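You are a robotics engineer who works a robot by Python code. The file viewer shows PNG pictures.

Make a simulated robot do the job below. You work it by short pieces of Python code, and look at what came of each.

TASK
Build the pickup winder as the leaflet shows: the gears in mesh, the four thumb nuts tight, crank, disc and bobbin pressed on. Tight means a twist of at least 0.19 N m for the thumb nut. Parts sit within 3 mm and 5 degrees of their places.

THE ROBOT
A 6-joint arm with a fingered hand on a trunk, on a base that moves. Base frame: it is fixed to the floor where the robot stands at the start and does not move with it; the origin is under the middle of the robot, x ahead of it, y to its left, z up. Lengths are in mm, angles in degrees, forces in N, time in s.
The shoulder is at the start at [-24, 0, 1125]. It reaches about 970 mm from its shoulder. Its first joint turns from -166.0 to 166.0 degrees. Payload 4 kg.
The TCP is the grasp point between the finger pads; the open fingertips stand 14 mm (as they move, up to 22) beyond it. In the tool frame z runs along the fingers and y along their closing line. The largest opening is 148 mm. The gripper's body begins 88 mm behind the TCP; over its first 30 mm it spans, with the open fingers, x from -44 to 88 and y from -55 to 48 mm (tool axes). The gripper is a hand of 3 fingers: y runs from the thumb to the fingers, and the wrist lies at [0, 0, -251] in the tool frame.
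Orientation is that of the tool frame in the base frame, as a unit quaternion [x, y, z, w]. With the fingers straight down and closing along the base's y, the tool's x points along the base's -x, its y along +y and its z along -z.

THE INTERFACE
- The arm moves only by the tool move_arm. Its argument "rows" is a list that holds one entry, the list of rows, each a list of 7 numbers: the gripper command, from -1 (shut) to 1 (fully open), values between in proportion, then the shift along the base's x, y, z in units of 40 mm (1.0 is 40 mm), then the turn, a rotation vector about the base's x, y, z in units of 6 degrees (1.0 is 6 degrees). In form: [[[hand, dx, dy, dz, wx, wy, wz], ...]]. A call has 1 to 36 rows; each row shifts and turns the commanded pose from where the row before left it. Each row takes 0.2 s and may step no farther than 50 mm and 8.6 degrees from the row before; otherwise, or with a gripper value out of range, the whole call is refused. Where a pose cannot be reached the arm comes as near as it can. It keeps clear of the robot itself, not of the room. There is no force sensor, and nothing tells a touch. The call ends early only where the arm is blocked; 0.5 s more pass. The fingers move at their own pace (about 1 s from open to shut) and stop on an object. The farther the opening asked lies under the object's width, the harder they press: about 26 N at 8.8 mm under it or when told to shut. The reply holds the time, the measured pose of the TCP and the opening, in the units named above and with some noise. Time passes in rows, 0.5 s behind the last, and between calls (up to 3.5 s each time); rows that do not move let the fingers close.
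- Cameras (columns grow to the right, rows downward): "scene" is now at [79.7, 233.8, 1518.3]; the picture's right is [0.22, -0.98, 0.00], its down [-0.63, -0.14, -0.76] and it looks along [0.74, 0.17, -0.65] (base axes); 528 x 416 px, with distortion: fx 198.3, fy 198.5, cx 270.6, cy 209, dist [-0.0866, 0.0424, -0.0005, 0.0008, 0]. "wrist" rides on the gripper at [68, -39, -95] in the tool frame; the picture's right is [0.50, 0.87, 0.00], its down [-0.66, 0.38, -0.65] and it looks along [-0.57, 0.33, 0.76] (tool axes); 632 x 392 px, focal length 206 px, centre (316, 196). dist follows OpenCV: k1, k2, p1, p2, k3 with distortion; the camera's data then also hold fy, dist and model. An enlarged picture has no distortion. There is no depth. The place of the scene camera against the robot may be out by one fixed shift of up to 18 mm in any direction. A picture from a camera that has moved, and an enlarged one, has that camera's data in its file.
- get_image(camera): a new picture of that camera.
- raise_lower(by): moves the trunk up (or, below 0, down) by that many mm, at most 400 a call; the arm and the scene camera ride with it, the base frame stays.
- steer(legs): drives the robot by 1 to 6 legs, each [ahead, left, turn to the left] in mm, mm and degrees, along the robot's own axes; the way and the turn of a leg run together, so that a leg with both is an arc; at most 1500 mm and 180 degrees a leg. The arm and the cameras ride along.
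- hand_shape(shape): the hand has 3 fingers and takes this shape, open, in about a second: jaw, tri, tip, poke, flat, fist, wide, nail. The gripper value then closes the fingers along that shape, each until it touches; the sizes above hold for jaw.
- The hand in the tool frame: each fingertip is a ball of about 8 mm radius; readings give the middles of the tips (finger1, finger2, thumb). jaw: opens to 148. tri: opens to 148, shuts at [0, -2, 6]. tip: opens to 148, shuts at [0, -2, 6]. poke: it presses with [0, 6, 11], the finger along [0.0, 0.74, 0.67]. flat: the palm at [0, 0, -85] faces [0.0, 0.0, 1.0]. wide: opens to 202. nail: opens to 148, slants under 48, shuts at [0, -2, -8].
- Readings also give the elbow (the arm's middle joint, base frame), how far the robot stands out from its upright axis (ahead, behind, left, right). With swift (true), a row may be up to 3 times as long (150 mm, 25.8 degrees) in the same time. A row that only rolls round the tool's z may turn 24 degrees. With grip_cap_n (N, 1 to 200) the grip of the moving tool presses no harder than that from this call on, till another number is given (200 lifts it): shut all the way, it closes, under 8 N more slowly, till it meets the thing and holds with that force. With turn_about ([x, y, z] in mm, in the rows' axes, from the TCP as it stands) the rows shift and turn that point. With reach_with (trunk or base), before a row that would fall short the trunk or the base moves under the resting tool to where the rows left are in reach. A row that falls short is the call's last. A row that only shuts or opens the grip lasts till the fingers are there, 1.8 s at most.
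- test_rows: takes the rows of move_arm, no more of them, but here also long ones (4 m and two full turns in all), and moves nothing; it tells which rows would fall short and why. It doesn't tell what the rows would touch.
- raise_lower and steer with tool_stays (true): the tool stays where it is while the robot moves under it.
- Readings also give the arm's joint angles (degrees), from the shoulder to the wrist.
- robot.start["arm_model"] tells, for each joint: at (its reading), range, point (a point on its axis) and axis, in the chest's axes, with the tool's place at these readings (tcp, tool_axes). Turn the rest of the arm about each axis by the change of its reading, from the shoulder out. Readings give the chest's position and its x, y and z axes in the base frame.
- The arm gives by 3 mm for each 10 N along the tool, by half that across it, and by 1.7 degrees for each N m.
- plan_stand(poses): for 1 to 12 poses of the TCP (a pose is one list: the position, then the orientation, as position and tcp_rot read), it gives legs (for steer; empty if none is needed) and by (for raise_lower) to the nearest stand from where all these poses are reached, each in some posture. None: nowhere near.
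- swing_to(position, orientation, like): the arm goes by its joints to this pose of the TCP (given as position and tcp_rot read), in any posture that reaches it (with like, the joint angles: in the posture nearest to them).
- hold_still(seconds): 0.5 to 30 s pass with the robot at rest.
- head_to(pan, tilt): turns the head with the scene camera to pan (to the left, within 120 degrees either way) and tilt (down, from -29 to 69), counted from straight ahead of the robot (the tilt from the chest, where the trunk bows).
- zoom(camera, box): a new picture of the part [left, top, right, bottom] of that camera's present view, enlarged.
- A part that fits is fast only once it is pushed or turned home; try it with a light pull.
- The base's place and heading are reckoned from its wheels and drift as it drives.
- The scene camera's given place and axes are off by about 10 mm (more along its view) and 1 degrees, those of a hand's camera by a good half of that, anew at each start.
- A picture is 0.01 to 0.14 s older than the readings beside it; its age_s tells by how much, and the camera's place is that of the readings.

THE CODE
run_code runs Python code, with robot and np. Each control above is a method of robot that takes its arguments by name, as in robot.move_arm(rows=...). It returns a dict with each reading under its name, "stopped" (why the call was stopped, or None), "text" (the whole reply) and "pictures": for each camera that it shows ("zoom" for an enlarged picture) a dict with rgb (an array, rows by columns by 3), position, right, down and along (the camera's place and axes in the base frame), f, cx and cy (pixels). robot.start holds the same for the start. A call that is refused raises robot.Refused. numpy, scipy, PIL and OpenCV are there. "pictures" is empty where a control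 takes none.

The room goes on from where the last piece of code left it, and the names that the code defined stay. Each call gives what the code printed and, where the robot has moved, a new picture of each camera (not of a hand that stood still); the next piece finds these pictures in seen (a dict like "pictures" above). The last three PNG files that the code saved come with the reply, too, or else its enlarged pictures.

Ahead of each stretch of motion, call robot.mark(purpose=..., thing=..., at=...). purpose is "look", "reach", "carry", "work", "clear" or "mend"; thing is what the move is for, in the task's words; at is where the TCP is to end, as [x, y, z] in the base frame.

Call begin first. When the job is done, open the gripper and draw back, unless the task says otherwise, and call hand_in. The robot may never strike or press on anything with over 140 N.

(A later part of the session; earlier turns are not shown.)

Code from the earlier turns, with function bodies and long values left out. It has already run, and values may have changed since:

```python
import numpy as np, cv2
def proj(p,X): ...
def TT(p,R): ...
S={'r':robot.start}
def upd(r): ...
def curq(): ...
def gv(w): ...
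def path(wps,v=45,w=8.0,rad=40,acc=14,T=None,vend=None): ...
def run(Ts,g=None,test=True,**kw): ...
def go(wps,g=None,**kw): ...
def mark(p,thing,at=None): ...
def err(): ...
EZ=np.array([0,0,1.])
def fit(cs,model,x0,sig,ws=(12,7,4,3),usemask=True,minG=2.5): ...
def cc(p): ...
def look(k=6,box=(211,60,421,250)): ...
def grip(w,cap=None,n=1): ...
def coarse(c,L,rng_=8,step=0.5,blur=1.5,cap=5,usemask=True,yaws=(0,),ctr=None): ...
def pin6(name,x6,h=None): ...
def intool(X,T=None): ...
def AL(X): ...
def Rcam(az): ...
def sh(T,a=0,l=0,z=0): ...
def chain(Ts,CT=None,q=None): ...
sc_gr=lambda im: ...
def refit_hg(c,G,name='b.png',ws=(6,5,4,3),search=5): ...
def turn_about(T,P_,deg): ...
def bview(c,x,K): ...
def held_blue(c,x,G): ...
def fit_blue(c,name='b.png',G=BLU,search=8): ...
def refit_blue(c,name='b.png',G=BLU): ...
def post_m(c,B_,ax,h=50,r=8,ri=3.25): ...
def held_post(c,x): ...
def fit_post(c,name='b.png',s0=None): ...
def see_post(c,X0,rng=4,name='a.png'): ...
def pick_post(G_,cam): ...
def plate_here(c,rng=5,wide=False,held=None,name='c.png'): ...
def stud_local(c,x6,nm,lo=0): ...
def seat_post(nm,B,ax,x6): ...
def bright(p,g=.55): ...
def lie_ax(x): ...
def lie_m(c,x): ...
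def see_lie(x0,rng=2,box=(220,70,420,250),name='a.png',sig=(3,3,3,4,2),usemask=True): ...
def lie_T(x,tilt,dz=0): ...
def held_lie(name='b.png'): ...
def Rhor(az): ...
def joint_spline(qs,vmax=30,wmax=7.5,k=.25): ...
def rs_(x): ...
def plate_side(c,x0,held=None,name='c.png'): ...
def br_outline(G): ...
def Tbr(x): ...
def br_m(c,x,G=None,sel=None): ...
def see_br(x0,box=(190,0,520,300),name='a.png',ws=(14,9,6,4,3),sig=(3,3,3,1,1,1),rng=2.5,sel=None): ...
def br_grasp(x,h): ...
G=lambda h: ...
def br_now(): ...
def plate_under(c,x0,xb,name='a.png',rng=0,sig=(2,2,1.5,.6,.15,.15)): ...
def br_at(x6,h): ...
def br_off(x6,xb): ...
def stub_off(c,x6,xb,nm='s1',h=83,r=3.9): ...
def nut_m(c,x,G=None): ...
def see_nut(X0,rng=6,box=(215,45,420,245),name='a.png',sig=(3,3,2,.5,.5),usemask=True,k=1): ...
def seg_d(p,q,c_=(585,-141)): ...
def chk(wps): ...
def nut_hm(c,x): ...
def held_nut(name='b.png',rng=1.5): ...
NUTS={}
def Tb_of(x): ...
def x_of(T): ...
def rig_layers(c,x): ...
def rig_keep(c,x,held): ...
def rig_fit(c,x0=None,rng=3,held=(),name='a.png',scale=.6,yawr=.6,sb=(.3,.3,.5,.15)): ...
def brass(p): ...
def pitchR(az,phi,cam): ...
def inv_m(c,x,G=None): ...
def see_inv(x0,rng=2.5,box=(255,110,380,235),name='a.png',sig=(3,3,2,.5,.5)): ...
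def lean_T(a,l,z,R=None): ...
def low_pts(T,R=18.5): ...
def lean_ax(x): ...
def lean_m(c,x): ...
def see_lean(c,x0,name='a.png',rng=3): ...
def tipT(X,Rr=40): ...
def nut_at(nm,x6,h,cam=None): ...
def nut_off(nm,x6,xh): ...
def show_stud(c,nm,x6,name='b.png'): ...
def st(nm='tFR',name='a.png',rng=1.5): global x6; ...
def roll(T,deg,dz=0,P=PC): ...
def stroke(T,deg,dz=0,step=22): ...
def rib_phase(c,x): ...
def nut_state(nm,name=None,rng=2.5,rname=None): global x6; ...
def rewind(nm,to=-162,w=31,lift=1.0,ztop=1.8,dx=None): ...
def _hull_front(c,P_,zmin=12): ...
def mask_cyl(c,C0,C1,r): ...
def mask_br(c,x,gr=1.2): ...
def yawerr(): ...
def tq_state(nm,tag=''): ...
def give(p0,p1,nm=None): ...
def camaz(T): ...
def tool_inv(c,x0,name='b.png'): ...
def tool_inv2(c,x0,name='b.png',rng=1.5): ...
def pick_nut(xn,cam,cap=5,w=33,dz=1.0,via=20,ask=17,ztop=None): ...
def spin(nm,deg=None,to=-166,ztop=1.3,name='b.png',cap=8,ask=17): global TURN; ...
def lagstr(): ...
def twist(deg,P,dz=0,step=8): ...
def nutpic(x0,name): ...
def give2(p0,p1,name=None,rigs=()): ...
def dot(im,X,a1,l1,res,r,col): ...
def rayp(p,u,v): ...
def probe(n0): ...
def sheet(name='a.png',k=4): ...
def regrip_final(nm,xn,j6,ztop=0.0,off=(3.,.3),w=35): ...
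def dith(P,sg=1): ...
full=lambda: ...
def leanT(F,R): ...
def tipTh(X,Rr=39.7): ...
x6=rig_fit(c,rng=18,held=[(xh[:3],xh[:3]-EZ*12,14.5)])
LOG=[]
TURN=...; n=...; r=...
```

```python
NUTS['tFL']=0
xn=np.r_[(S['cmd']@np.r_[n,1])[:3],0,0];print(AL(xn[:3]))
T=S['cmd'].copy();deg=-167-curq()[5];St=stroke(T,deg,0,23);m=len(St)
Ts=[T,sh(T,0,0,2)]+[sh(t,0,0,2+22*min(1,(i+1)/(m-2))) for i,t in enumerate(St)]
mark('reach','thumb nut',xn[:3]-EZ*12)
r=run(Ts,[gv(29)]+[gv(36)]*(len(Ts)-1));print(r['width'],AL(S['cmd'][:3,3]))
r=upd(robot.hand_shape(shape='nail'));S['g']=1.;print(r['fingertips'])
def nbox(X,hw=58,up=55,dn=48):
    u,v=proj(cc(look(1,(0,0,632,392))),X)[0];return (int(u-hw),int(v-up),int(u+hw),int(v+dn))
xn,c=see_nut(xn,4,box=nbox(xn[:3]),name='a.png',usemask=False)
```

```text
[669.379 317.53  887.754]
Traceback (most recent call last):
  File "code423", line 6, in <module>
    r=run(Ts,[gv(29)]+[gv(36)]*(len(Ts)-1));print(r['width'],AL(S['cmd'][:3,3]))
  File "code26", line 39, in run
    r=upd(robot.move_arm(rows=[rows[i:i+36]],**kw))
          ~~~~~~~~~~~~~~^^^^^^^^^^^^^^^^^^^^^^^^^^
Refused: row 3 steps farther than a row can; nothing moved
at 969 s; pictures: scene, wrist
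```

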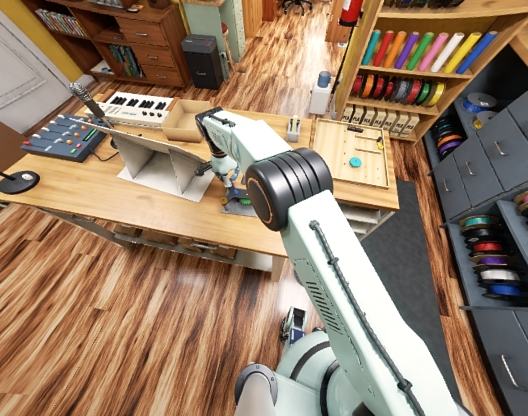

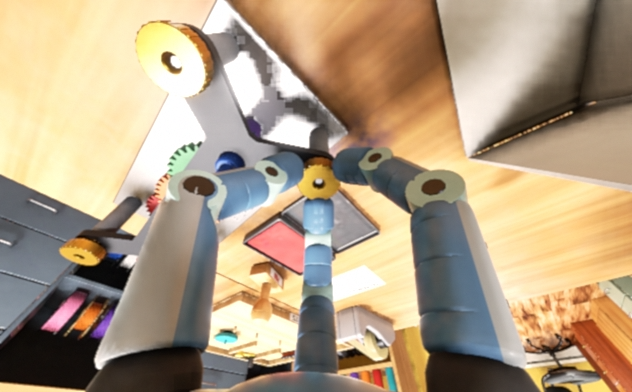

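```python
T=S['cmd'].copy();deg=-(228-camaz(T)%360);Tu=sh(T,0,0,23)
Ts=[T,sh(T,0,0,2),sh(T,0,0,12),Tu]+stroke(Tu,deg,0,22);print(deg,len(Ts))
r=run(Ts,[gv(29)]+[gv(36)]*(len(Ts)-1));print(r['width'],AL(S['cmd'][:3,3]))
r=upd(robot.hand_shape(shape='nail'));S['g']=1.;print(r['fingertips'])
def nbox(X,hw=58,up=55,dn=48):
    u,v=proj(cc(look(1,(0,0,632,392))),X)[0];return (int(u-hw),int(v-up),int(u+hw),int(v+dn))
xn,c=see_nut(xn,4,box=nbox(xn[:3]),name='a.png',usemask=False)
```

```text
-87.13208770862104 9
35.0 [670.903 315.514 911.793]
[[69.8, 40.0, 7.3], [-70.4, 41.1, 7.3], [0.0, -79.6, 7.8]]
nut top [670.34 315.57 887.83] [-0.2 -0.1] n=100 in=0.71 med=0.40 in tool [ 0.52  0.23 23.96]
at 973 s; pictures: scene, wrist, a.png
```

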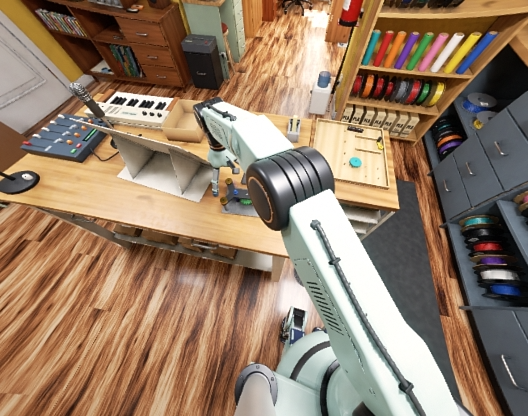

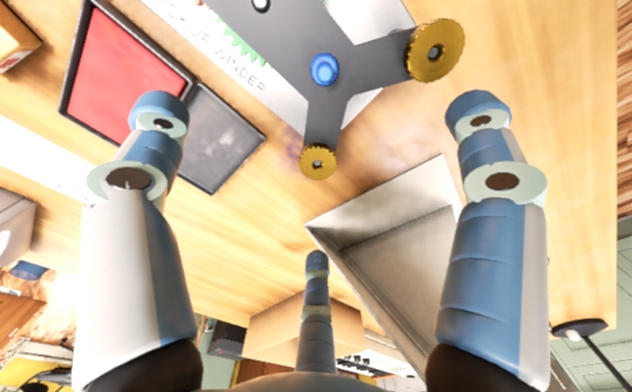

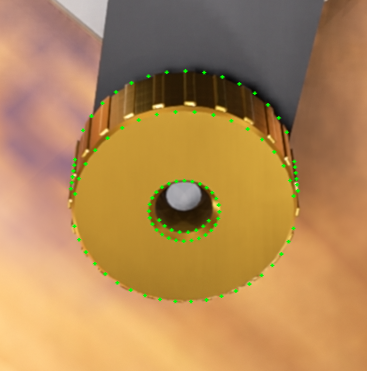

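```python
R=S['cmd'][:3,:3];Tg=TT(xn[:3]-R@np.array([.5,.3,-11.5]),R);mark('reach','thumb nut',Tg[:3,3])
Ts=[sh(Tg,0,0,z) for z in (35,33,29,22,14,6,1.5,0)]
r=run(Ts,[gv(w) for w in (115,85,58,42,38,38,38,38)],grip_cap_n=200);print(r['width'],r['fingertips']);err()
xn,c=see_nut(xn,2.5,box=nbox(xn[:3],75,70,60),name='a.png',usemask=False,k=2)
```

```text
38.2 [[23.2, 12.6, -7.5], [-23.4, 13.6, -7.9], [-0.1, -30.1, -6.8]]
cam-cmd [ 1.74  0.13 -5.08] [-0.15  0.98 -0.08] read-cmd [-0.2 -0.4 -5.7] w 38.2 q [-50.5  62.3  46.4  -5.7  66.6 -63.5] t 976.2
nut top [669.27 315.85 887.56] [-1.1 -0.2] n=101 in=0.66 med=0.46 in tool [  1.42   0.9  -11.23]
at 976 s; pictures: scene, wrist, a.png
```

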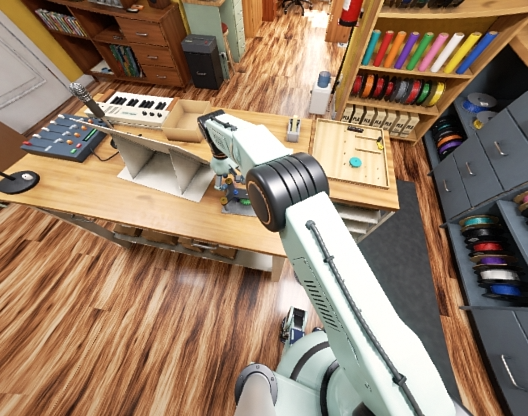

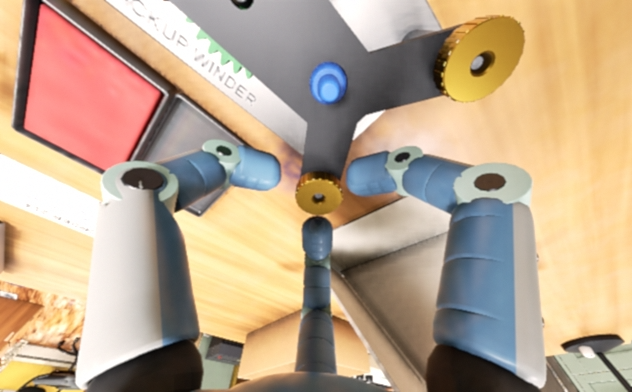

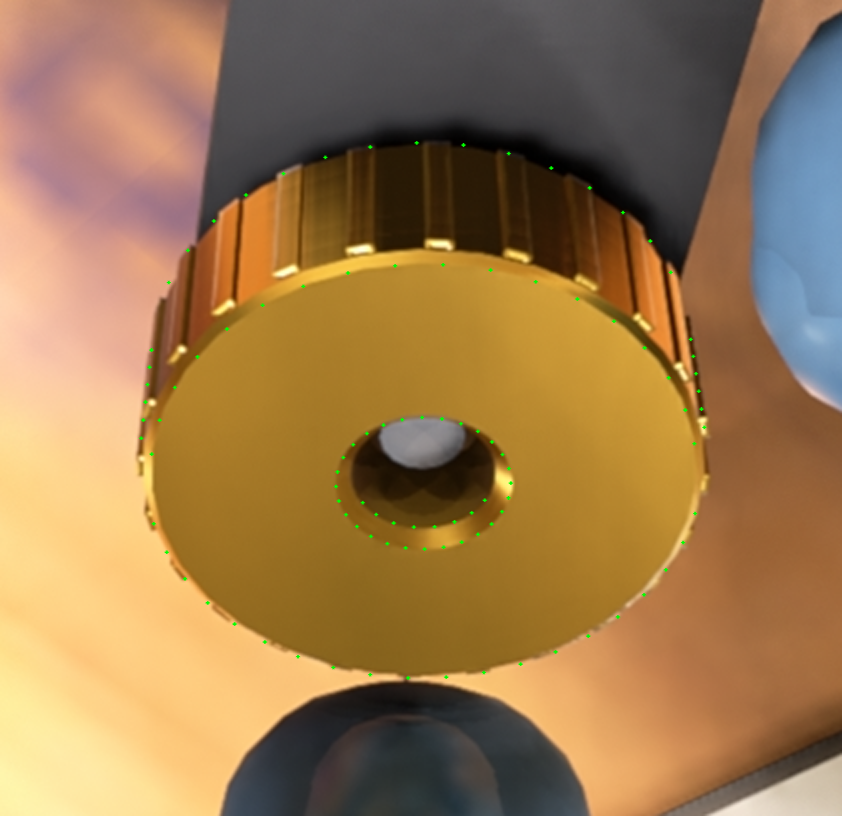

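```python
def probe2(n0):
    X0=(S['cmd']@np.r_[n0,1])[:3];c=cc(look(6,nbox(X0,66,62,50)));best=None
    for dz in (-1,0,1):
        xx=np.r_[X0+EZ*dz,0,0];s,d,_=coarse(c,nut_hm(c,xx),2.5,.2,blur=1.2,usemask=False);s-=.05*np.linalg.norm(d)
        if best is None or s>best[0]:best=(s,xx+np.r_[d,0,0])
    x=fit(c,nut_hm,best[1],(.7,.7,.6,.3,.3),ws=(6,4,3),minG=.8,usemask=False);C=x[:3];n=intool(C)
    e=S['cmd'][:3,:3]@np.array([68,-39,0.]);a0=np.arctan2(e[1],e[0]);an=np.linspace(-30,30,481);th=a0-np.radians(an);hh=np.linspace(9,-.5,50)
    P=C+13.1*np.stack([np.cos(th),np.sin(th),0*th],1)[None]-hh[:,None,None]*EZ;uv=proj(c,P.reshape(-1,3)).reshape(50,481,2).astype(np.float32)
    strip=cv2.remap(c['rgb'],uv[...,0],uv[...,1],cv2.INTER_CUBIC);g=np.log(strip.astype(np.float32).mean(2)+12)
    G=np.abs(np.gradient(cv2.GaussianBlur(g,(0,0),1.5),axis=1))[8:38].mean(0);G=np.minimum(G,np.percentile(G,90));G/=G.mean()
    Bm=(g[40:]-cv2.GaussianBlur(g[40:],(0,0),sigmaX=30,sigmaY=.1)).max(0);Bm=np.maximum(Bm,0);Bm/=Bm.mean()+1e-6
    ph=np.arange(-7.5,7.5,.1);sc=[sum(.3*np.interp(p+15*k+s*2.5,an,G) for k in(-1,0,1) for s in(-1,1))+sum(np.interp(p+15*k+s,an,Bm) for k in(-1,0,1) for s in(-2,-1,0,1,2))/2.5 for p in ph];rib=ph[np.argmax(sc)]
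    t=np.array(S['r']['fingertips']);dl=[t[0,0]*.5-t[0,1]*.866,t[1,0]*.5+t[1,1]*.866,-t[2,0]];y,_=yawerr();j6=curq()[5];az=camaz(S['cmd'])
    for k in(-1,0,1):cv2.line(strip,(int((rib+15*k+30)*8),0),(int((rib+15*k+30)*8),6),(0,255,0),2)
    im=cv2.resize(c['rgb'],(360,305),interpolation=cv2.INTER_AREA);strip=cv2.resize(strip,(360,45));LOG.append(np.vstack([im,strip]))
    print(f"J6 {j6:6.1f} cam {az:6.1f} rib {rib:5.1f} on table {(az-rib)%15:4.1f} nut {n.round(1)} bend {np.round(dl,1)} tipz {t[:,2]} r {np.linalg.norm(t[:,:2]-n[:2],axis=1).round(1)} w {S['r']['width']} give {y:5.2f}");return n
LOG=[];T=S['cmd'].copy();n=intool(xn[:3]);T[:3,3]+=T[:3,:3]@(n-[1.,-1.6,-12.])
r=run([T],gv(38));n=probe2(np.array([1,-1.6,-12]));A0=full()
mark('work','thumb nut',T[:3,3]);r=grip(None,200);n=probe2(n);sheet(k=2)
```

```text
J6  -63.2 cam -132.0 rib   2.9 on table  0.1 nut [  0.6  -1.8 -12.2] bend [ 0.7  0.1 -0.7] tipz [-7.5 -7.9 -8.4] r [26.8 28.5 25.5] w 38.3 give -0.24
w 22.4 [[15.2, 9.2, -8.8], [-15.3, 8.2, -9.0], [0.0, -19.7, -9.0]] t 978.2
J6  -63.2 cam -132.0 rib   2.9 on table  0.1 nut [  1.   -1.8 -13.1] bend [-0.4 -0.5 -0. ] tipz [-8.8 -9.  -9. ] r [18.  19.1 17.9] w 22.4 give -0.11
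at 978 s; pictures: scene, wrist, a.png
```

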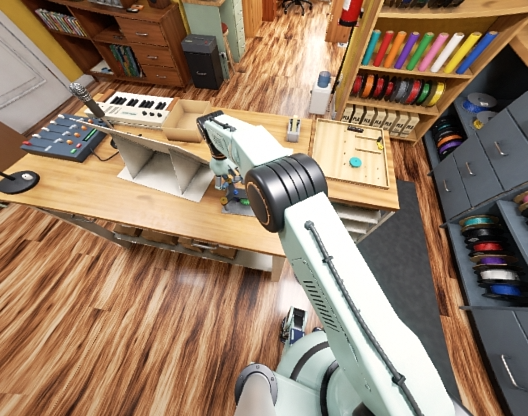

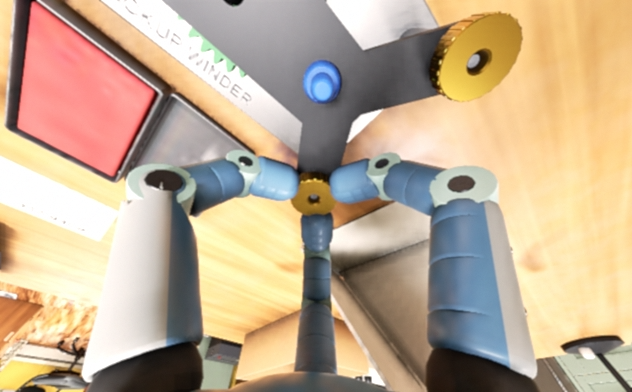

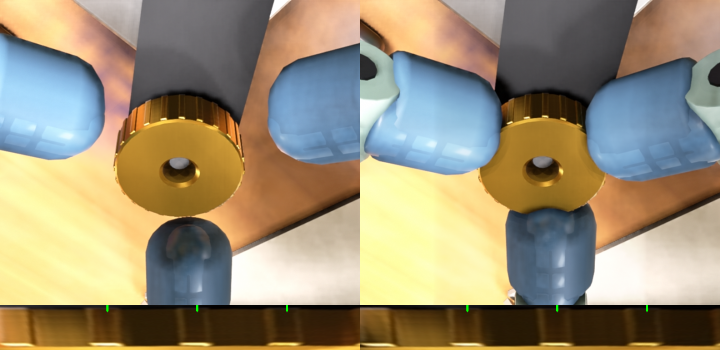

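```python
LOG=[];PN=[1.,-1.8]
for d in (12,8,8):
    r=twist(d,PN,0,7);n=probe2(n)
    if np.array(r['fingertips'])[:,2].min()<-12:break
sheet(k=3)
```

```text
J6  -51.6 cam -144.0 rib  -7.5 on table 13.5 nut [  1.7  -2.2 -13. ] bend [ 3.4  2.2 -0. ] tipz [-8.9 -9.2 -9. ] r [16.4 18.9 17.6] w 21.4 give  0.35
J6  -43.6 cam -152.0 rib  -7.5 on table  5.5 nut [  1.5  -2.3 -13. ] bend [ 3.4  1.3 -0. ] tipz [-8.9 -8.4 -9. ] r [16.6 18.8 17.4] w 20.9 give  0.53
J6  -35.8 cam -160.0 rib  -7.5 on table 12.5 nut [  1.4  -2.4 -13.1] bend [ 2.3  1.3 -0. ] tipz [-8.5 -8.4 -9. ] r [17.4 18.8 17.4] w 20.9 give  0.37
at 981 s; pictures: scene, wrist, a.png
```

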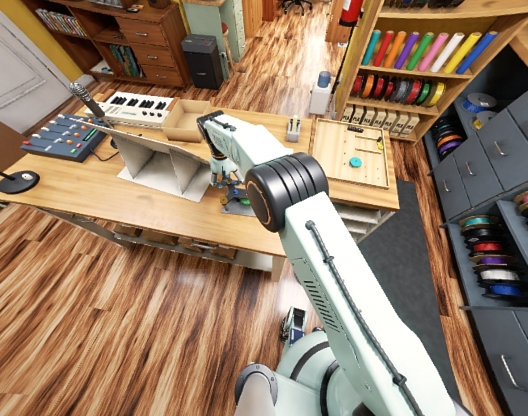

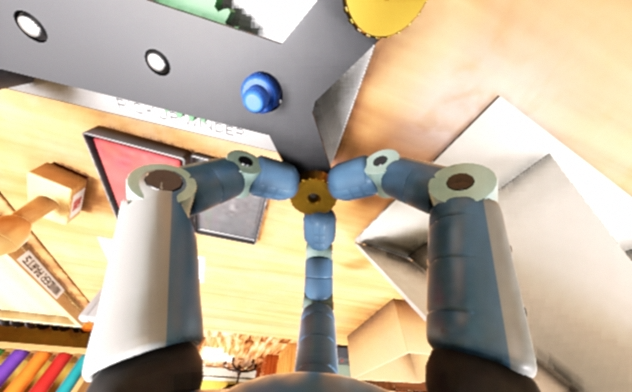

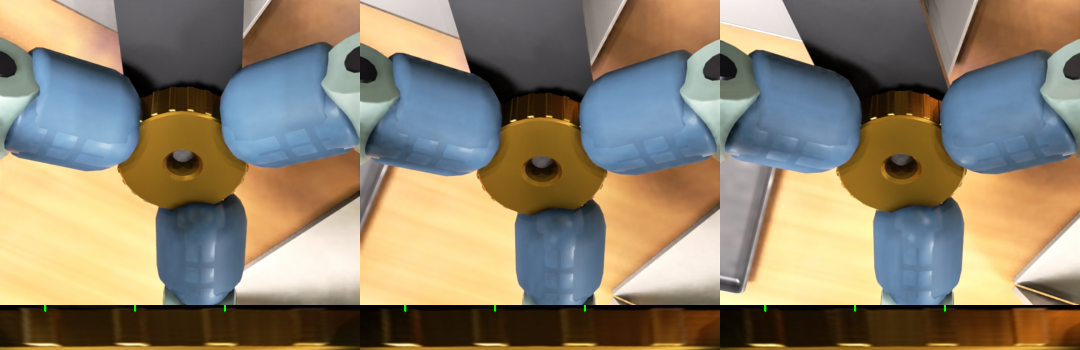

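```python
def rigyaw(nm,name=None):
    c=cc(look(4,(0,0,632,300)));x=rig_fit(c,x6,rng=3,name=name,scale=.45,held=[(pin6(nm,x6,56),pin6(nm,x6,70),16)]);return x
xr=rigyaw('tFL','b.png');A1=full();LOG=[]
r=twist(8,PN,0,7);n=probe2(n);A2=full();sheet(k=2)
```

```text
rig [635.9  214.61 820.72] [40.05 -0.52  0.22  0.48  0.43 50.61 -0.01] n=101 in=0.70 med=0.38 [59, 52]
J6  -27.7 cam -168.0 rib  -7.5 on table  4.5 nut [  1.5  -2.5 -13.1] bend [ 2.3  0.8 -0. ] tipz [-8.5 -9.1 -9. ] r [17.3 19.2 17.3] w 20.8 give  0.55
at 982 s; pictures: scene, wrist, b.png, a.png
```

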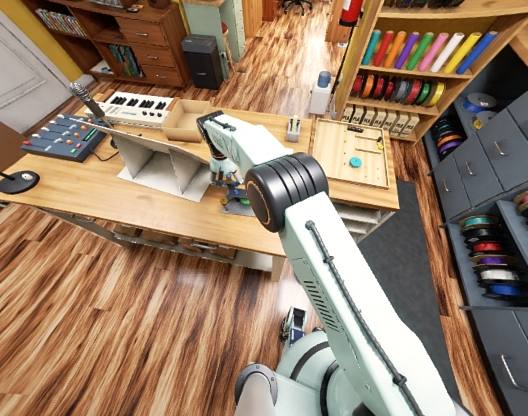

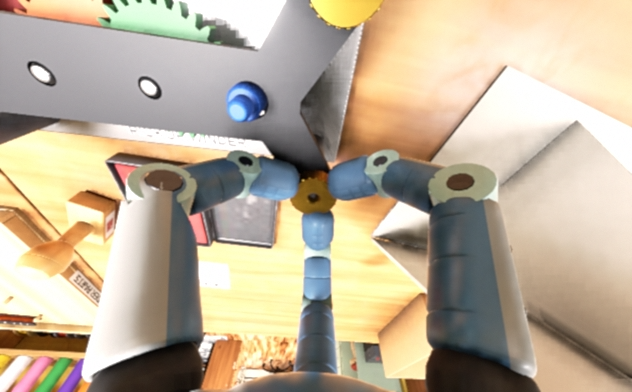

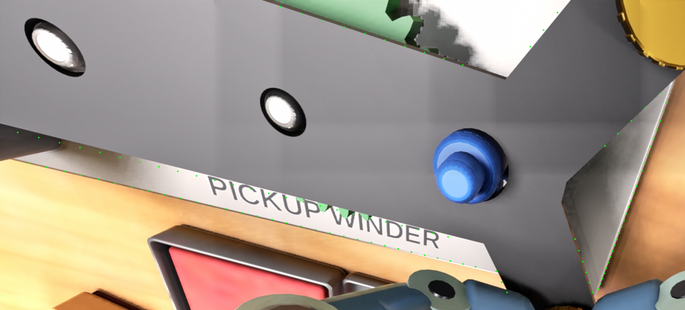

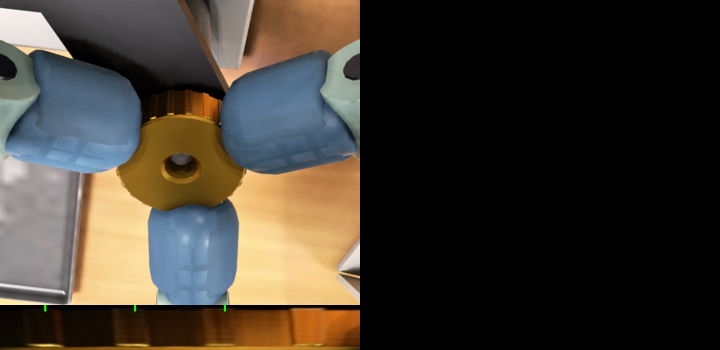

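```python
r=grip(37);B2=full();print(yawerr());g_=give(A2,B2);LOG=[];n=probe2(n);sheet(k=1)
xr=rigyaw('tFL','b.png')
```

```text
w 35.7 [[23.3, 13.4, -7.5], [-22.7, 13.3, -7.5], [-0.1, -26.6, -8.5]] t 984.0
(np.float64(0.17082308757612497), array([ 0.972, -1.253, -6.207]))
give [-0.6   0.73  0.11] [ 0.01  -0.048  0.401] n 192 med 0.12 -> torque 0.236 N m
J6  -27.5 cam -168.0 rib  -7.5 on table  4.5 nut [  1.8  -1.6 -13.1] bend [0.  0.2 0.1] tipz [-7.5 -7.5 -8.5] r [26.2 28.7 25.1] w 35.7 give  0.17
rig [636.14 215.37 820.72] [40.29 -0.62 -0.05  0.42  0.67 50.33 -0.19] n=123 in=0.91 med=0.27 [60, 67]
at 984 s; pictures: scene, wrist, a.png, b.png
```

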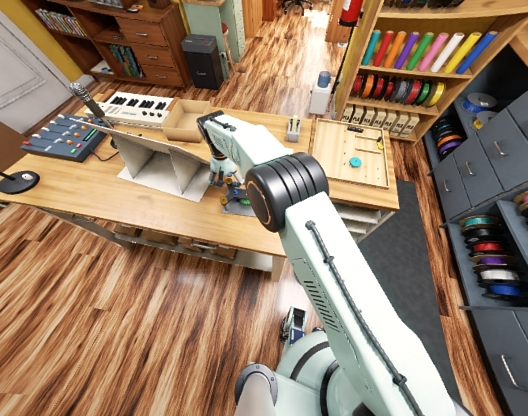

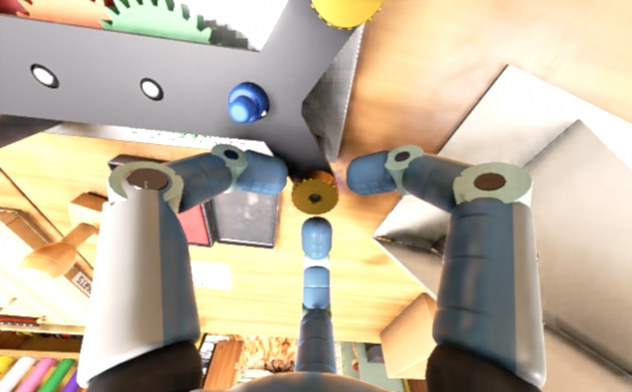

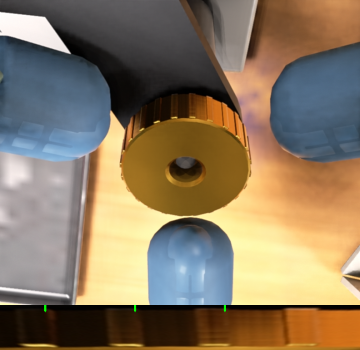

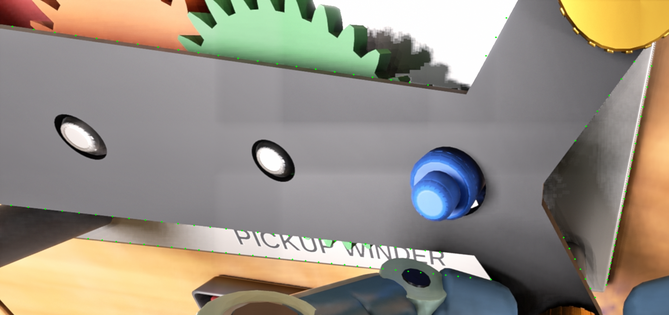

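```python
def nail_regrip(n,cam,off=(1.,-1.7,-12.3),w=37):
    T=S['cmd'].copy();X=(T@np.r_[n,1])[:3];deg=-((cam-camaz(T)+180)%360-180);St=stroke(sh(T,0,0,1),deg,0,21);R=St[-1][:3,:3];Tg=TT(X-R@np.array(off),R)
    r=run([sh(T,0,0,1)]+St+[Tg],gv(w));return probe2(np.array(off))
LOG=[];n=nail_regrip(n,236)
r=grip(None,200);PN=[1.2,-2.]
for d in (14,9,9,9):
    r=twist(d,PN,0,9);n=probe2(n)
    if np.array(r['fingertips'])[:,2].min()<-12:break
sheet(k=3)
```

```text
J6  -71.3 cam -124.0 rib   5.0 on table  6.0 nut [  0.8  -2.7 -11.8] bend [0.  0.2 0.1] tipz [-7.5 -7.5 -8.5] r [27.6 28.4 24. ] w 35.7 give  0.13
w 21.7 [[14.2, 9.5, -8.9], [-14.2, 8.8, -7.8], [0.5, -20.5, -9.5]] t 987.0
J6  -57.4 cam -138.0 rib   6.3 on table  5.7 nut [  1.2  -2.6 -12.2] bend [3.1 3.1 0.3] tipz [-9.4 -8.7 -8.9] r [16.4 19.2 17.1] w 20.9 give  0.04
J6  -48.7 cam -147.0 rib  -0.1 on table  3.1 nut [  0.8  -2.6 -12.3] bend [2.5 5.4 0.3] tipz [-9.3 -9.2 -8.9] r [16.  20.  17.1] w 20.6 give  0.52
J6  -39.5 cam -156.0 rib   0.1 on table  8.9 nut [  0.7  -2.6 -12.1] bend [1.9 3.9 0.3] tipz [-8.8 -8.3 -8.9] r [17.9 19.9 17.1] w 20.5 give  0.21
J6  -30.8 cam -165.0 rib   0.4 on table 14.6 nut [  0.7  -2.9 -12.3] bend [0.  3.1 0.3] tipz [-9.2 -7.7 -8.9] r [17.1 19.7 16.8] w 20.6 give  0.55
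at 990 s; pictures: scene, wrist, a.png
```

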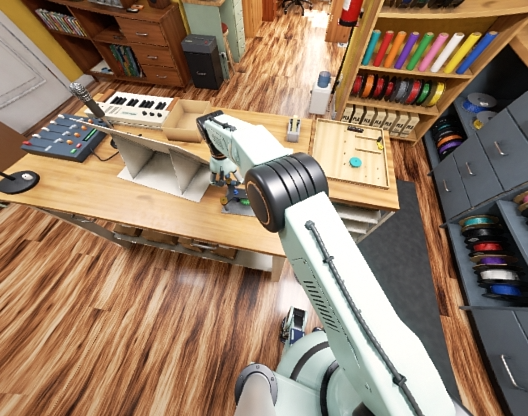

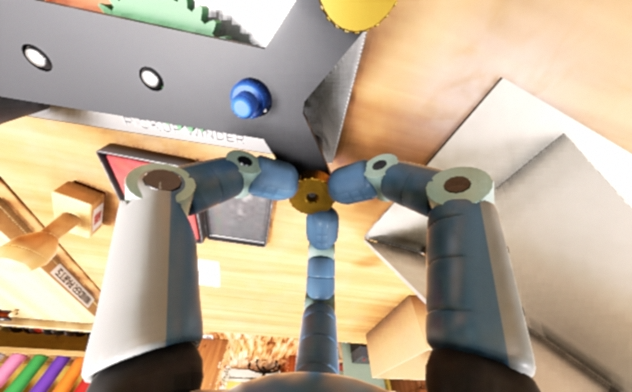

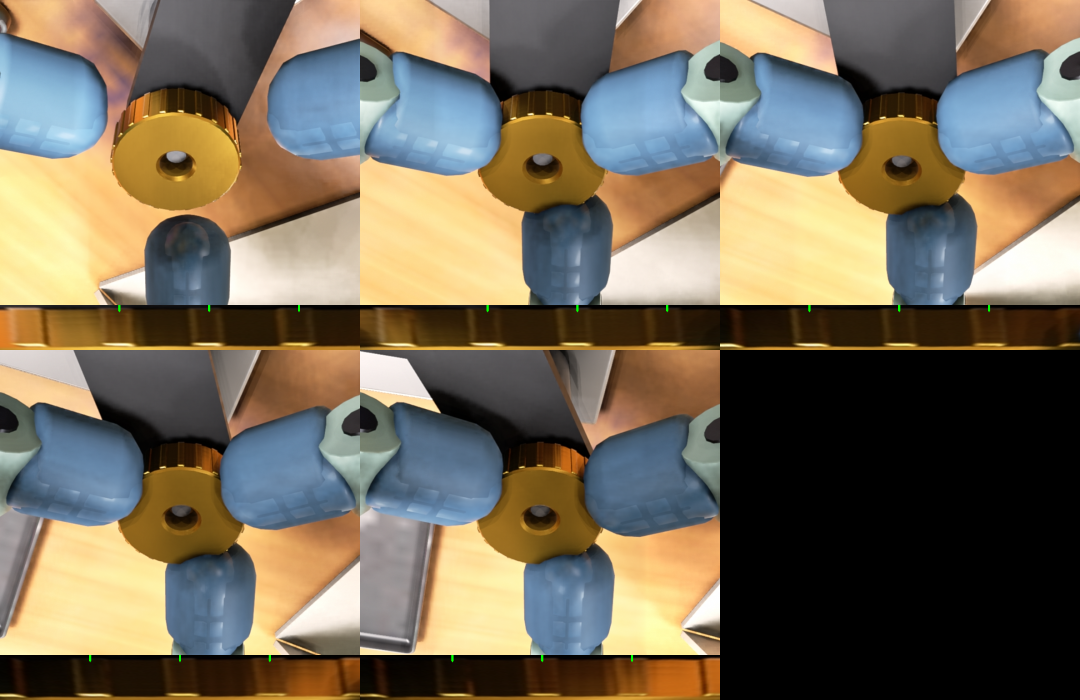

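```python
A3=full();xr=rigyaw('tFL');r=grip(37);B3=full();print(yawerr());g_=give(A3,B3);LOG=[];n=probe2(n);sheet(k=1)
xr=rigyaw('tFL','b.png')
```

```text
rig [636.47 214.28 819.64] [40.01 -0.39  0.04  0.46  0.77 49.94 -0.14] n=125 in=0.88 med=0.25 [61, 64]
w 37.4 [[22.1, 12.9, -8.8], [-23.7, 13.8, -8.5], [-0.3, -26.2, -7.7]] t 991.6
(np.float64(-0.053996911497451235), array([ 1.042, -1.073, -5.426]))
give [-1.01  1.1  -0.44] [0.255 0.014 0.553] n 186 med 0.16 -> torque 0.325 N m
J6  -30.4 cam -165.0 rib  -0.7 on table  0.7 nut [  1.4  -1.6 -11.9] bend [-0.1  0.1  0.3] tipz [-8.8 -8.5 -7.7] r [25.3 29.4 24.6] w 37.4 give -0.05
rig [635.77 214.92 822.17] [40.62 -0.4   0.35  0.35  0.11 51.13 -0.26] n=105 in=0.79 med=0.35 [60, 61]
at 992 s; pictures: scene, wrist, a.png, b.png
```

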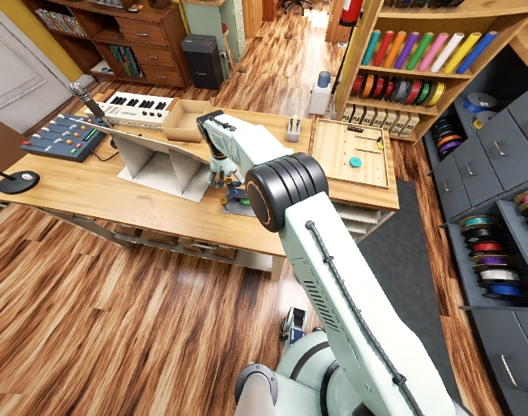

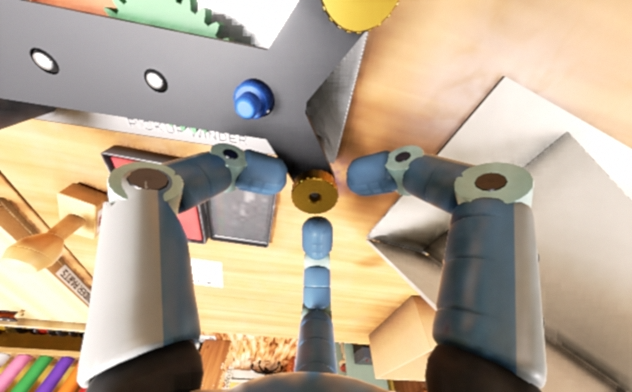

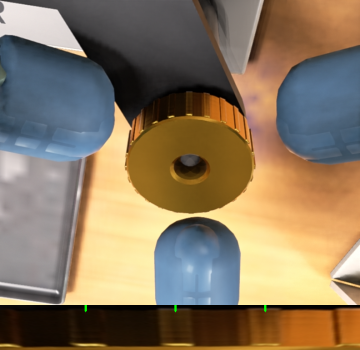

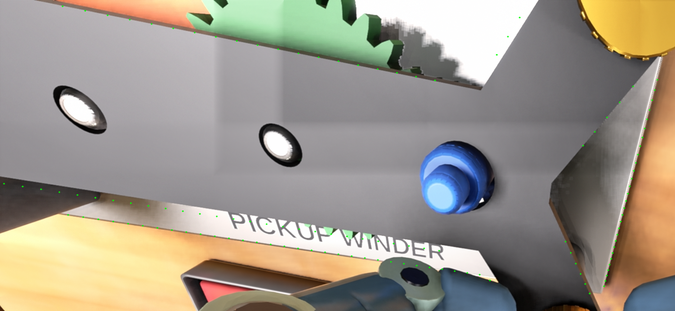

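```python
def to_nut(nm,cam,off=(1.,-1.7,-12.3),lift=23,hover=8):
    T=S['cmd'].copy();X=pin6(nm,x6,68.4);R=Rcam(cam);Tg=TT(X-R@np.array(off),R);mark('reach','thumb nut',Tg[:3,3])
    Ts=path([sh(T,0,0,lift),sh(Tg,0,0,lift),sh(Tg,0,0,hover+8)],v=30,acc=10,rad=7,w=8.3);print(len(Ts),chain(Ts)[-1].round(0))
    r=run(Ts,gv(38));xn,c=see_nut(np.r_[X,0,0],4,box=nbox(X,66,62,50),name='b.png',usemask=False)
    Tg=TT(xn[:3]-R@np.array(off),R);r=go([Tg],v=9,acc=4);return probe2(np.array(off))
xn=(S['cmd']@np.r_[n,1])[:3];x6[:3]+=xn-pin6('tFL',x6,68.4);x6[3]=40.6;x6[4:6]=0;x6[:3]+=xn-pin6('tFL',x6,68.4);print(AL(x6[:3]))
LOG=[];n=to_nut('tNL',232);sheet(k=1)
```

```text
[635.538 215.416 819.866]
8 [-56.  49.  72.  -8.  55. -59.   0.]
nut top [583.4  307.45 888.81] [-0.5  0.3] n=101 in=0.71 med=0.43 in tool [ 1.47 -1.97  3.15]
J6  -60.1 cam -128.2 rib   3.3 on table  3.5 nut [  0.9  -1.7 -12. ] bend [1.2 0.1 0.3] tipz [-7.8 -8.5 -7.7] r [28.  29.  24.5] w 38.2 give -0.25
at 995 s; pictures: scene, wrist, b.png, a.png
```

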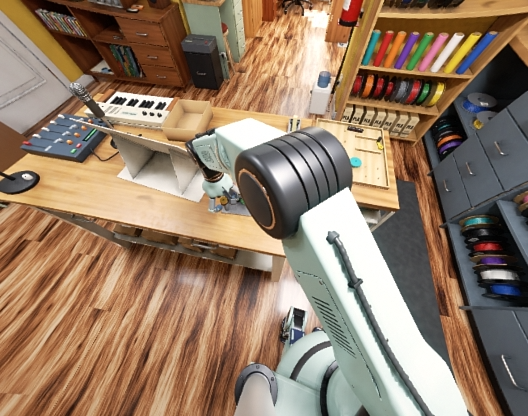

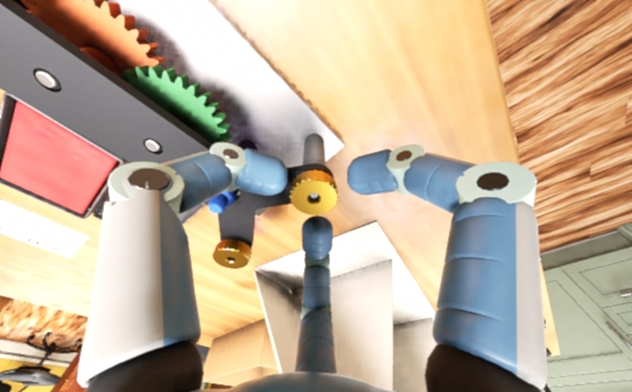

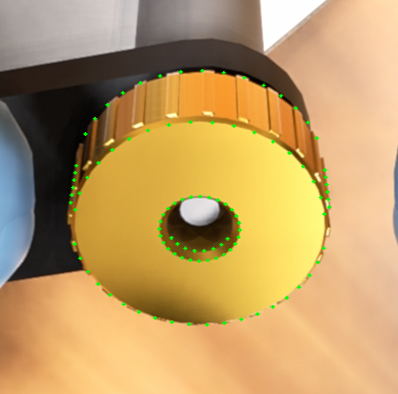

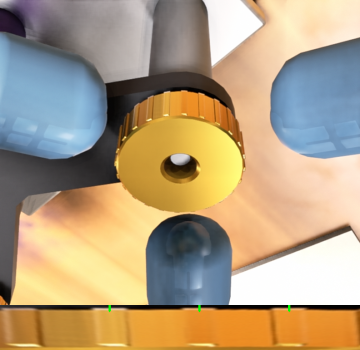

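```python
def tighten(nm,n,steps=(18,11,11),PN=(1.2,-2.)):
    global LOG
    LOG=[];mark('work','thumb nut',S['cmd'][:3,3]);r=grip(None,200)
    for d in steps:
        r=twist(d,list(PN),0,9);n=probe2(n)
        if np.array(r['fingertips'])[:,2].min()<-12 or r['width']<16:break
    sheet(k=3);return n
def read_off(nm,n):
    A=full();r=grip(37);B=full();g_=give(A,B);n=probe2(n);sheet(k=4);return n,g_
n=tighten('tNL',n)
```

```text
w 22.4 [[14.8, 9.0, -9.1], [-15.6, 9.6, -9.0], [0.3, -20.4, -8.9]] t 995.9
J6  -42.5 cam -146.2 rib  -5.1 on table  8.9 nut [  1.8  -1.6 -11.3] bend [ 1.9  2.1 -0. ] tipz [-9.1 -7.9 -8.8] r [16.9 18.  17.1] w 20.4 give  0.37
J6  -31.5 cam -157.2 rib  -5.1 on table 12.9 nut [  1.9  -1.6 -11.4] bend [ 1.9  2.1 -0. ] tipz [-9.1 -7.9 -8.8] r [16.8 18.  17.2] w 20.1 give  0.32
J6  -21.0 cam -168.2 rib  -5.0 on table  1.8 nut [  1.9  -1.3 -11.4] bend [ 0.9  2.1 -0. ] tipz [-9.5 -7.9 -8.8] r [16.8 17.8 17.5] w 20.0 give  0.73
at 999 s; pictures: scene, wrist, a.png
```

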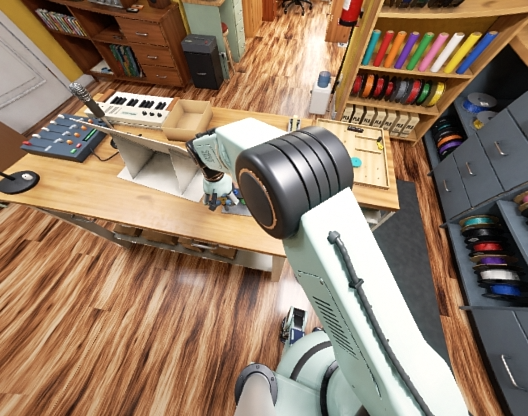

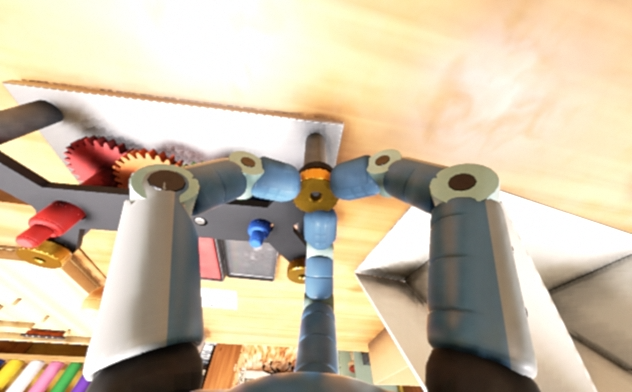

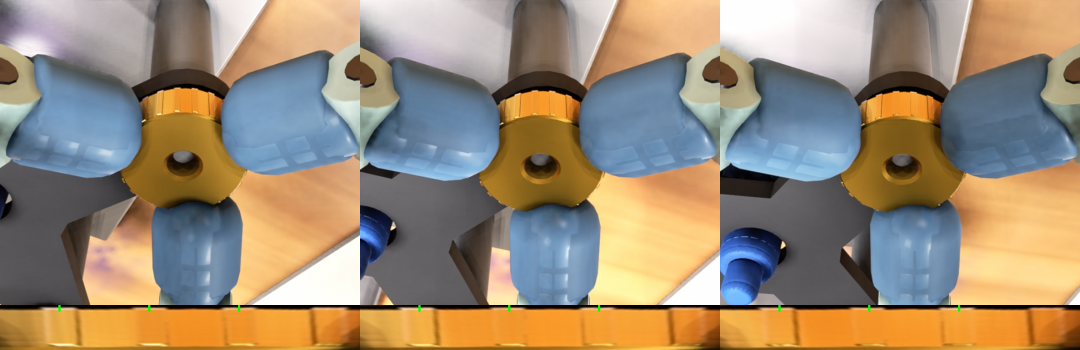

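```python
n,g_=read_off('tNL',n)
```

```text
w 37.6 [[23.3, 12.6, -8.8], [-23.8, 14.1, -7.6], [-0.3, -26.6, -8.4]] t 999.9
give [0.26 0.44 0.03] [-0.04  -0.023  0.718] n 216 med 0.28 -> torque 0.422 N m
J6  -20.3 cam -168.2 rib  -6.2 on table  3.0 nut [  1.5  -1.1 -11.3] bend [0.7 0.3 0.3] tipz [-8.8 -7.6 -8.4] r [25.7 29.5 25.6] w 37.6 give  0.08
at 1000 s; pictures: scene, wrist, a.png
```

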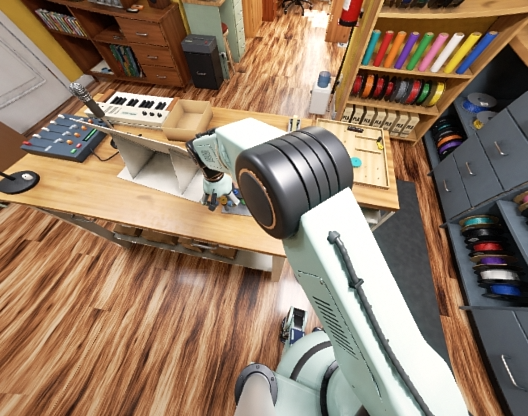

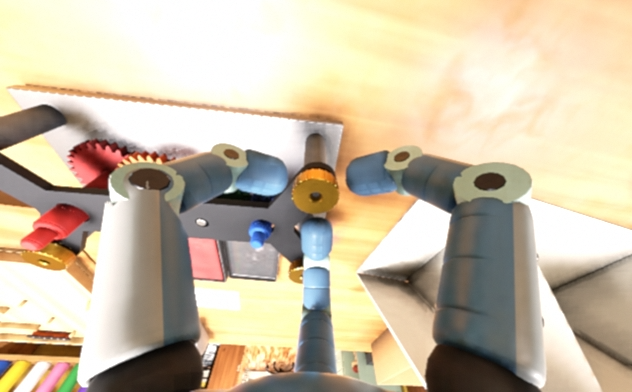

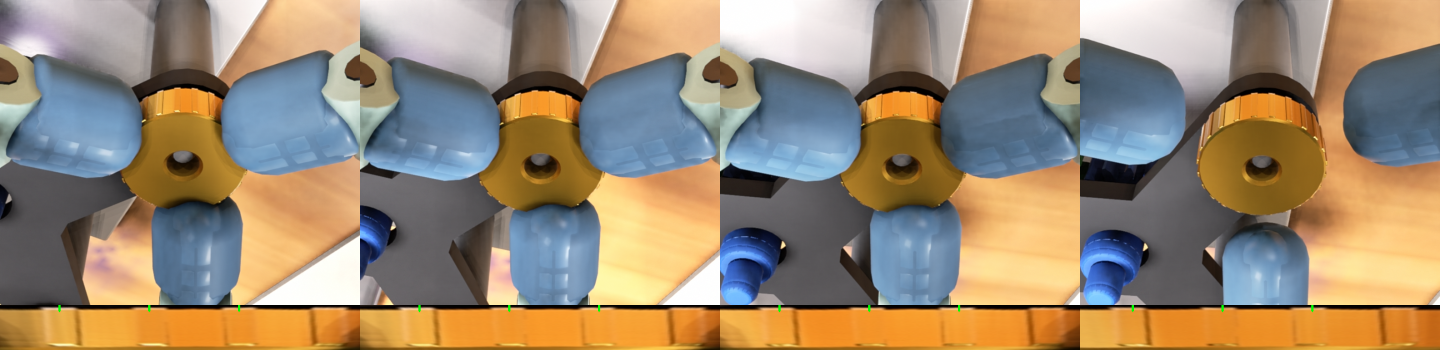

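```python
xn=(S['cmd']@np.r_[n,1])[:3];x6[:3]+=xn-pin6('tNL',x6,68.4)
print({k:AL(pin6(k,x6,0))[:2].round(0) for k in ('s1','s4','tNR','tFR')})
def to_nut(nm,cam,off=(1.2,-1.7,-12.5),lift=35,hover=26):
    T=S['cmd'].copy();X=pin6(nm,x6,68.4);R=Rcam(cam);Tg=TT(X-R@np.array(off),R);mark('reach','thumb nut',Tg[:3,3])
    Ts=path([sh(T,0,0,lift),sh(Tg,0,0,lift),sh(Tg,0,0,hover-8)],v=36,acc=11,rad=7,w=8.3);print(len(Ts),chain(Ts)[-1].round(0))
    r=run(Ts,gv(38));xn,c=see_nut(np.r_[X,0,0],5,box=nbox(X,66,62,50),name='b.png',usemask=False)
    Tg=TT(xn[:3]-R@np.array(off),R);r=go([Tg],v=9,acc=4);return probe2(np.array(off))
LOG=[];n=to_nut('tNR',298);sheet(k=1)
```

```text
{'s1': array([641., 153.]), 's4': array([629., 278.]), 'tNR': array([602., 115.]), 'tFR': array([687., 123.])}
18 [ -40.   33.  101.   -8.   40. -140.    0.]
nut top [602.76 112.42 888.51] [-0.1 -0.4] n=100 in=0.64 med=0.47 in tool [ 3.64 -2.39  4.8 ]
J6 -140.2 cam  -62.2 rib   0.5 on table 12.3 nut [  1.5  -1.5 -12. ] bend [ 0.1 -0.2  0.3] tipz [-7.5 -8.4 -8.4] r [26.6 27.8 25.2] w 38.4 give -0.29
at 1005 s; pictures: scene, wrist, b.png, a.png
```

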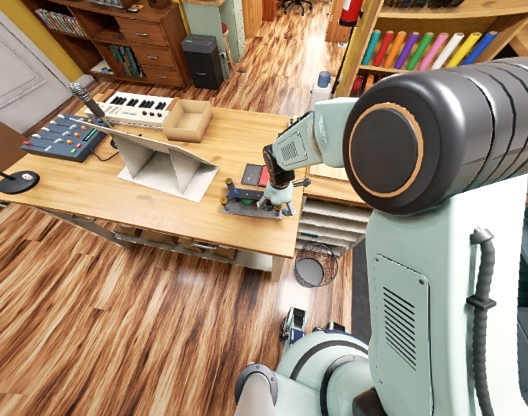

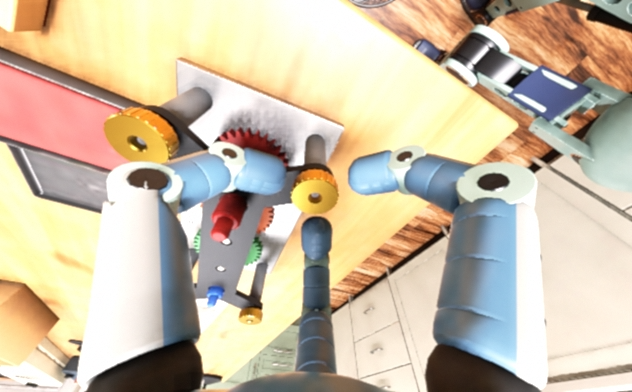

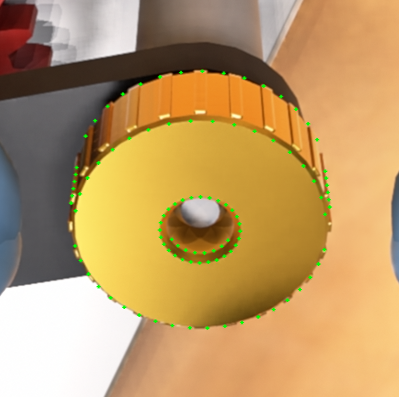

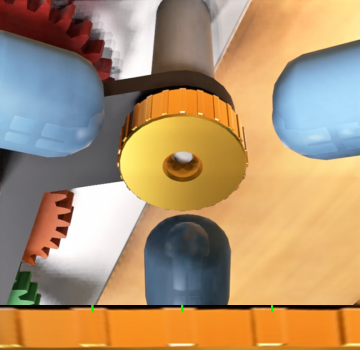

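```python
n=tighten('tNR',n,steps=(22,17))
```

```text
w 22.5 [[14.9, 9.6, -9.4], [-15.1, 8.9, -9.7], [-0.3, -19.4, -9.3]] t 1006.5
J6 -118.8 cam  -84.2 rib  -4.8 on table 10.6 nut [  1.9  -1.7 -12.4] bend [4.4 4.1 0.3] tipz [-9.  -8.8 -9.3] r [15.8 19.3 17.8] w 21.5 give  0.33
J6 -102.2 cam -101.2 rib  -4.7 on table  8.5 nut [  1.8  -1.8 -12.4] bend [3.  3.8 0.3] tipz [-8.7 -9.6 -9.3] r [17.3 18.8 17.7] w 21.6 give  0.47
at 1009 s; pictures: scene, wrist, a.png
```

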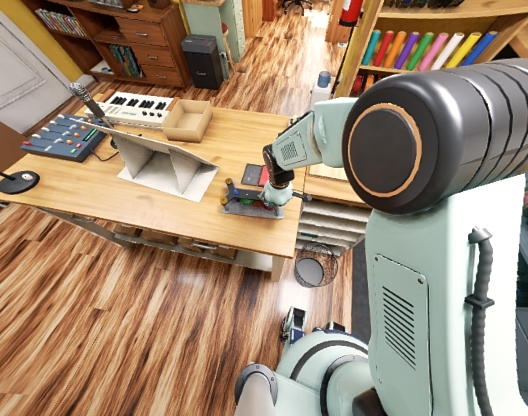

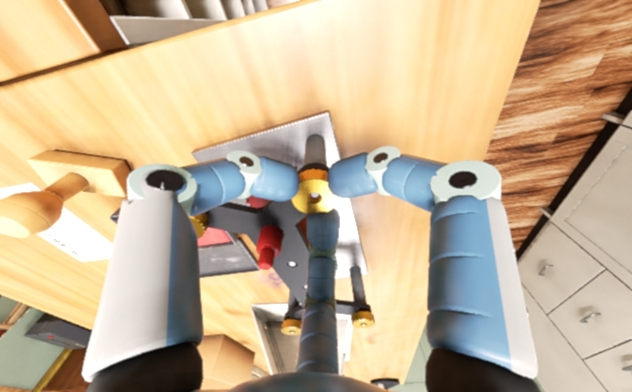

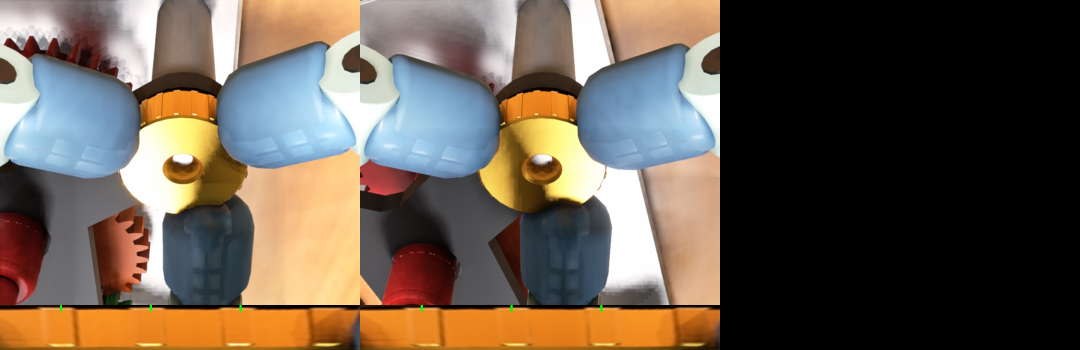

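```python
n,g_=read_off('tNR',n)
```

```text
w 36.8 [[23.0, 13.4, -7.8], [-22.4, 14.3, -7.6], [0.2, -26.2, -8.2]] t 1010.0
give [ 0.07 -0.    0.04] [ 0.001 -0.017  0.511] n 372 med 0.13 -> torque 0.3 N m
J6 -101.7 cam -101.2 rib  -5.2 on table  9.0 nut [  1.7  -1.9 -12.4] bend [-0.1  1.2 -0.2] tipz [-7.8 -7.6 -8.2] r [26.3 29.  24.3] w 36.8 give -0.03
at 1010 s; pictures: scene, wrist, a.png
```

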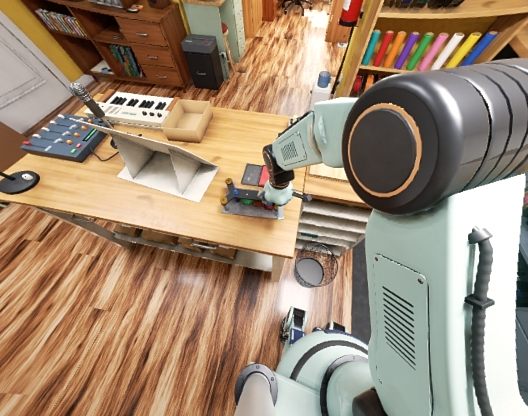

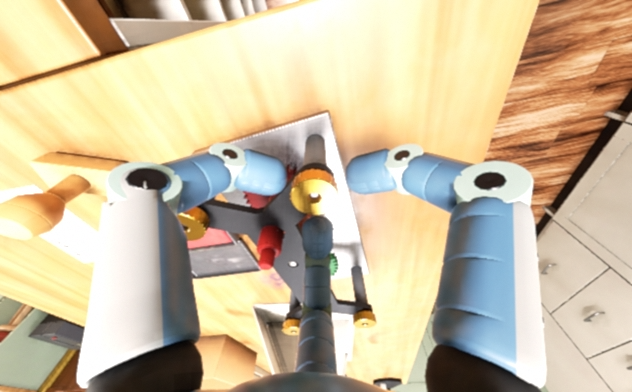

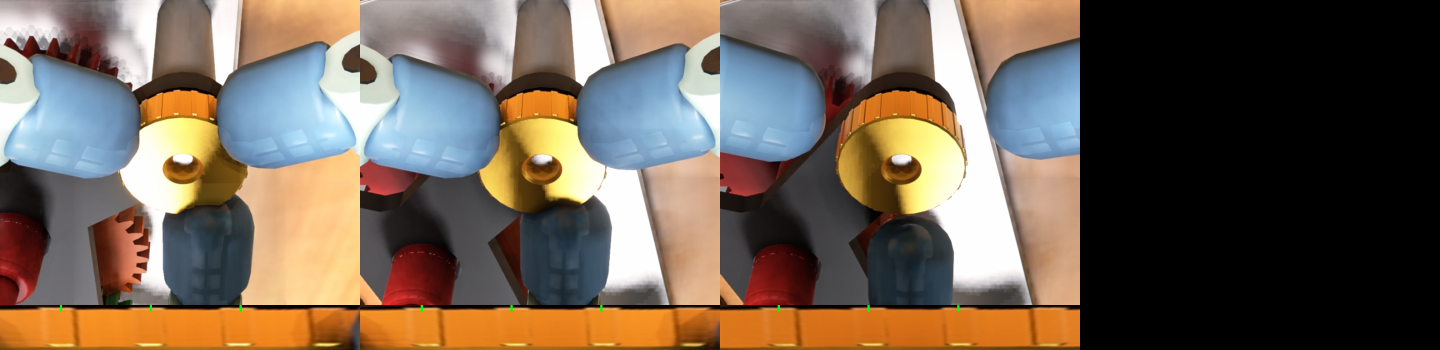

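```python
xn=(S['cmd']@np.r_[n,1])[:3];x6[:3]+=xn-pin6('tNR',x6,68.4)
LOG=[];n=to_nut('tFR',285);sheet(k=1)
```

```text
8 [ -36.   42.   82.   -6.   50. -133.    0.]
nut top [689.2  120.63 889.02] [-0.3 -0.2] n=101 in=0.78 med=0.51 in tool [ 0.49 -3.29  4.86]
J6 -133.2 cam  -75.2 rib  -0.0 on table 14.8 nut [  1.7  -1.3 -12.3] bend [-0.1  1.2 -0.2] tipz [-7.8 -7.6 -8.2] r [25.9 28.7 25. ] w 37.8 give -0.18
at 1013 s; pictures: scene, wrist, b.png, a.png
```

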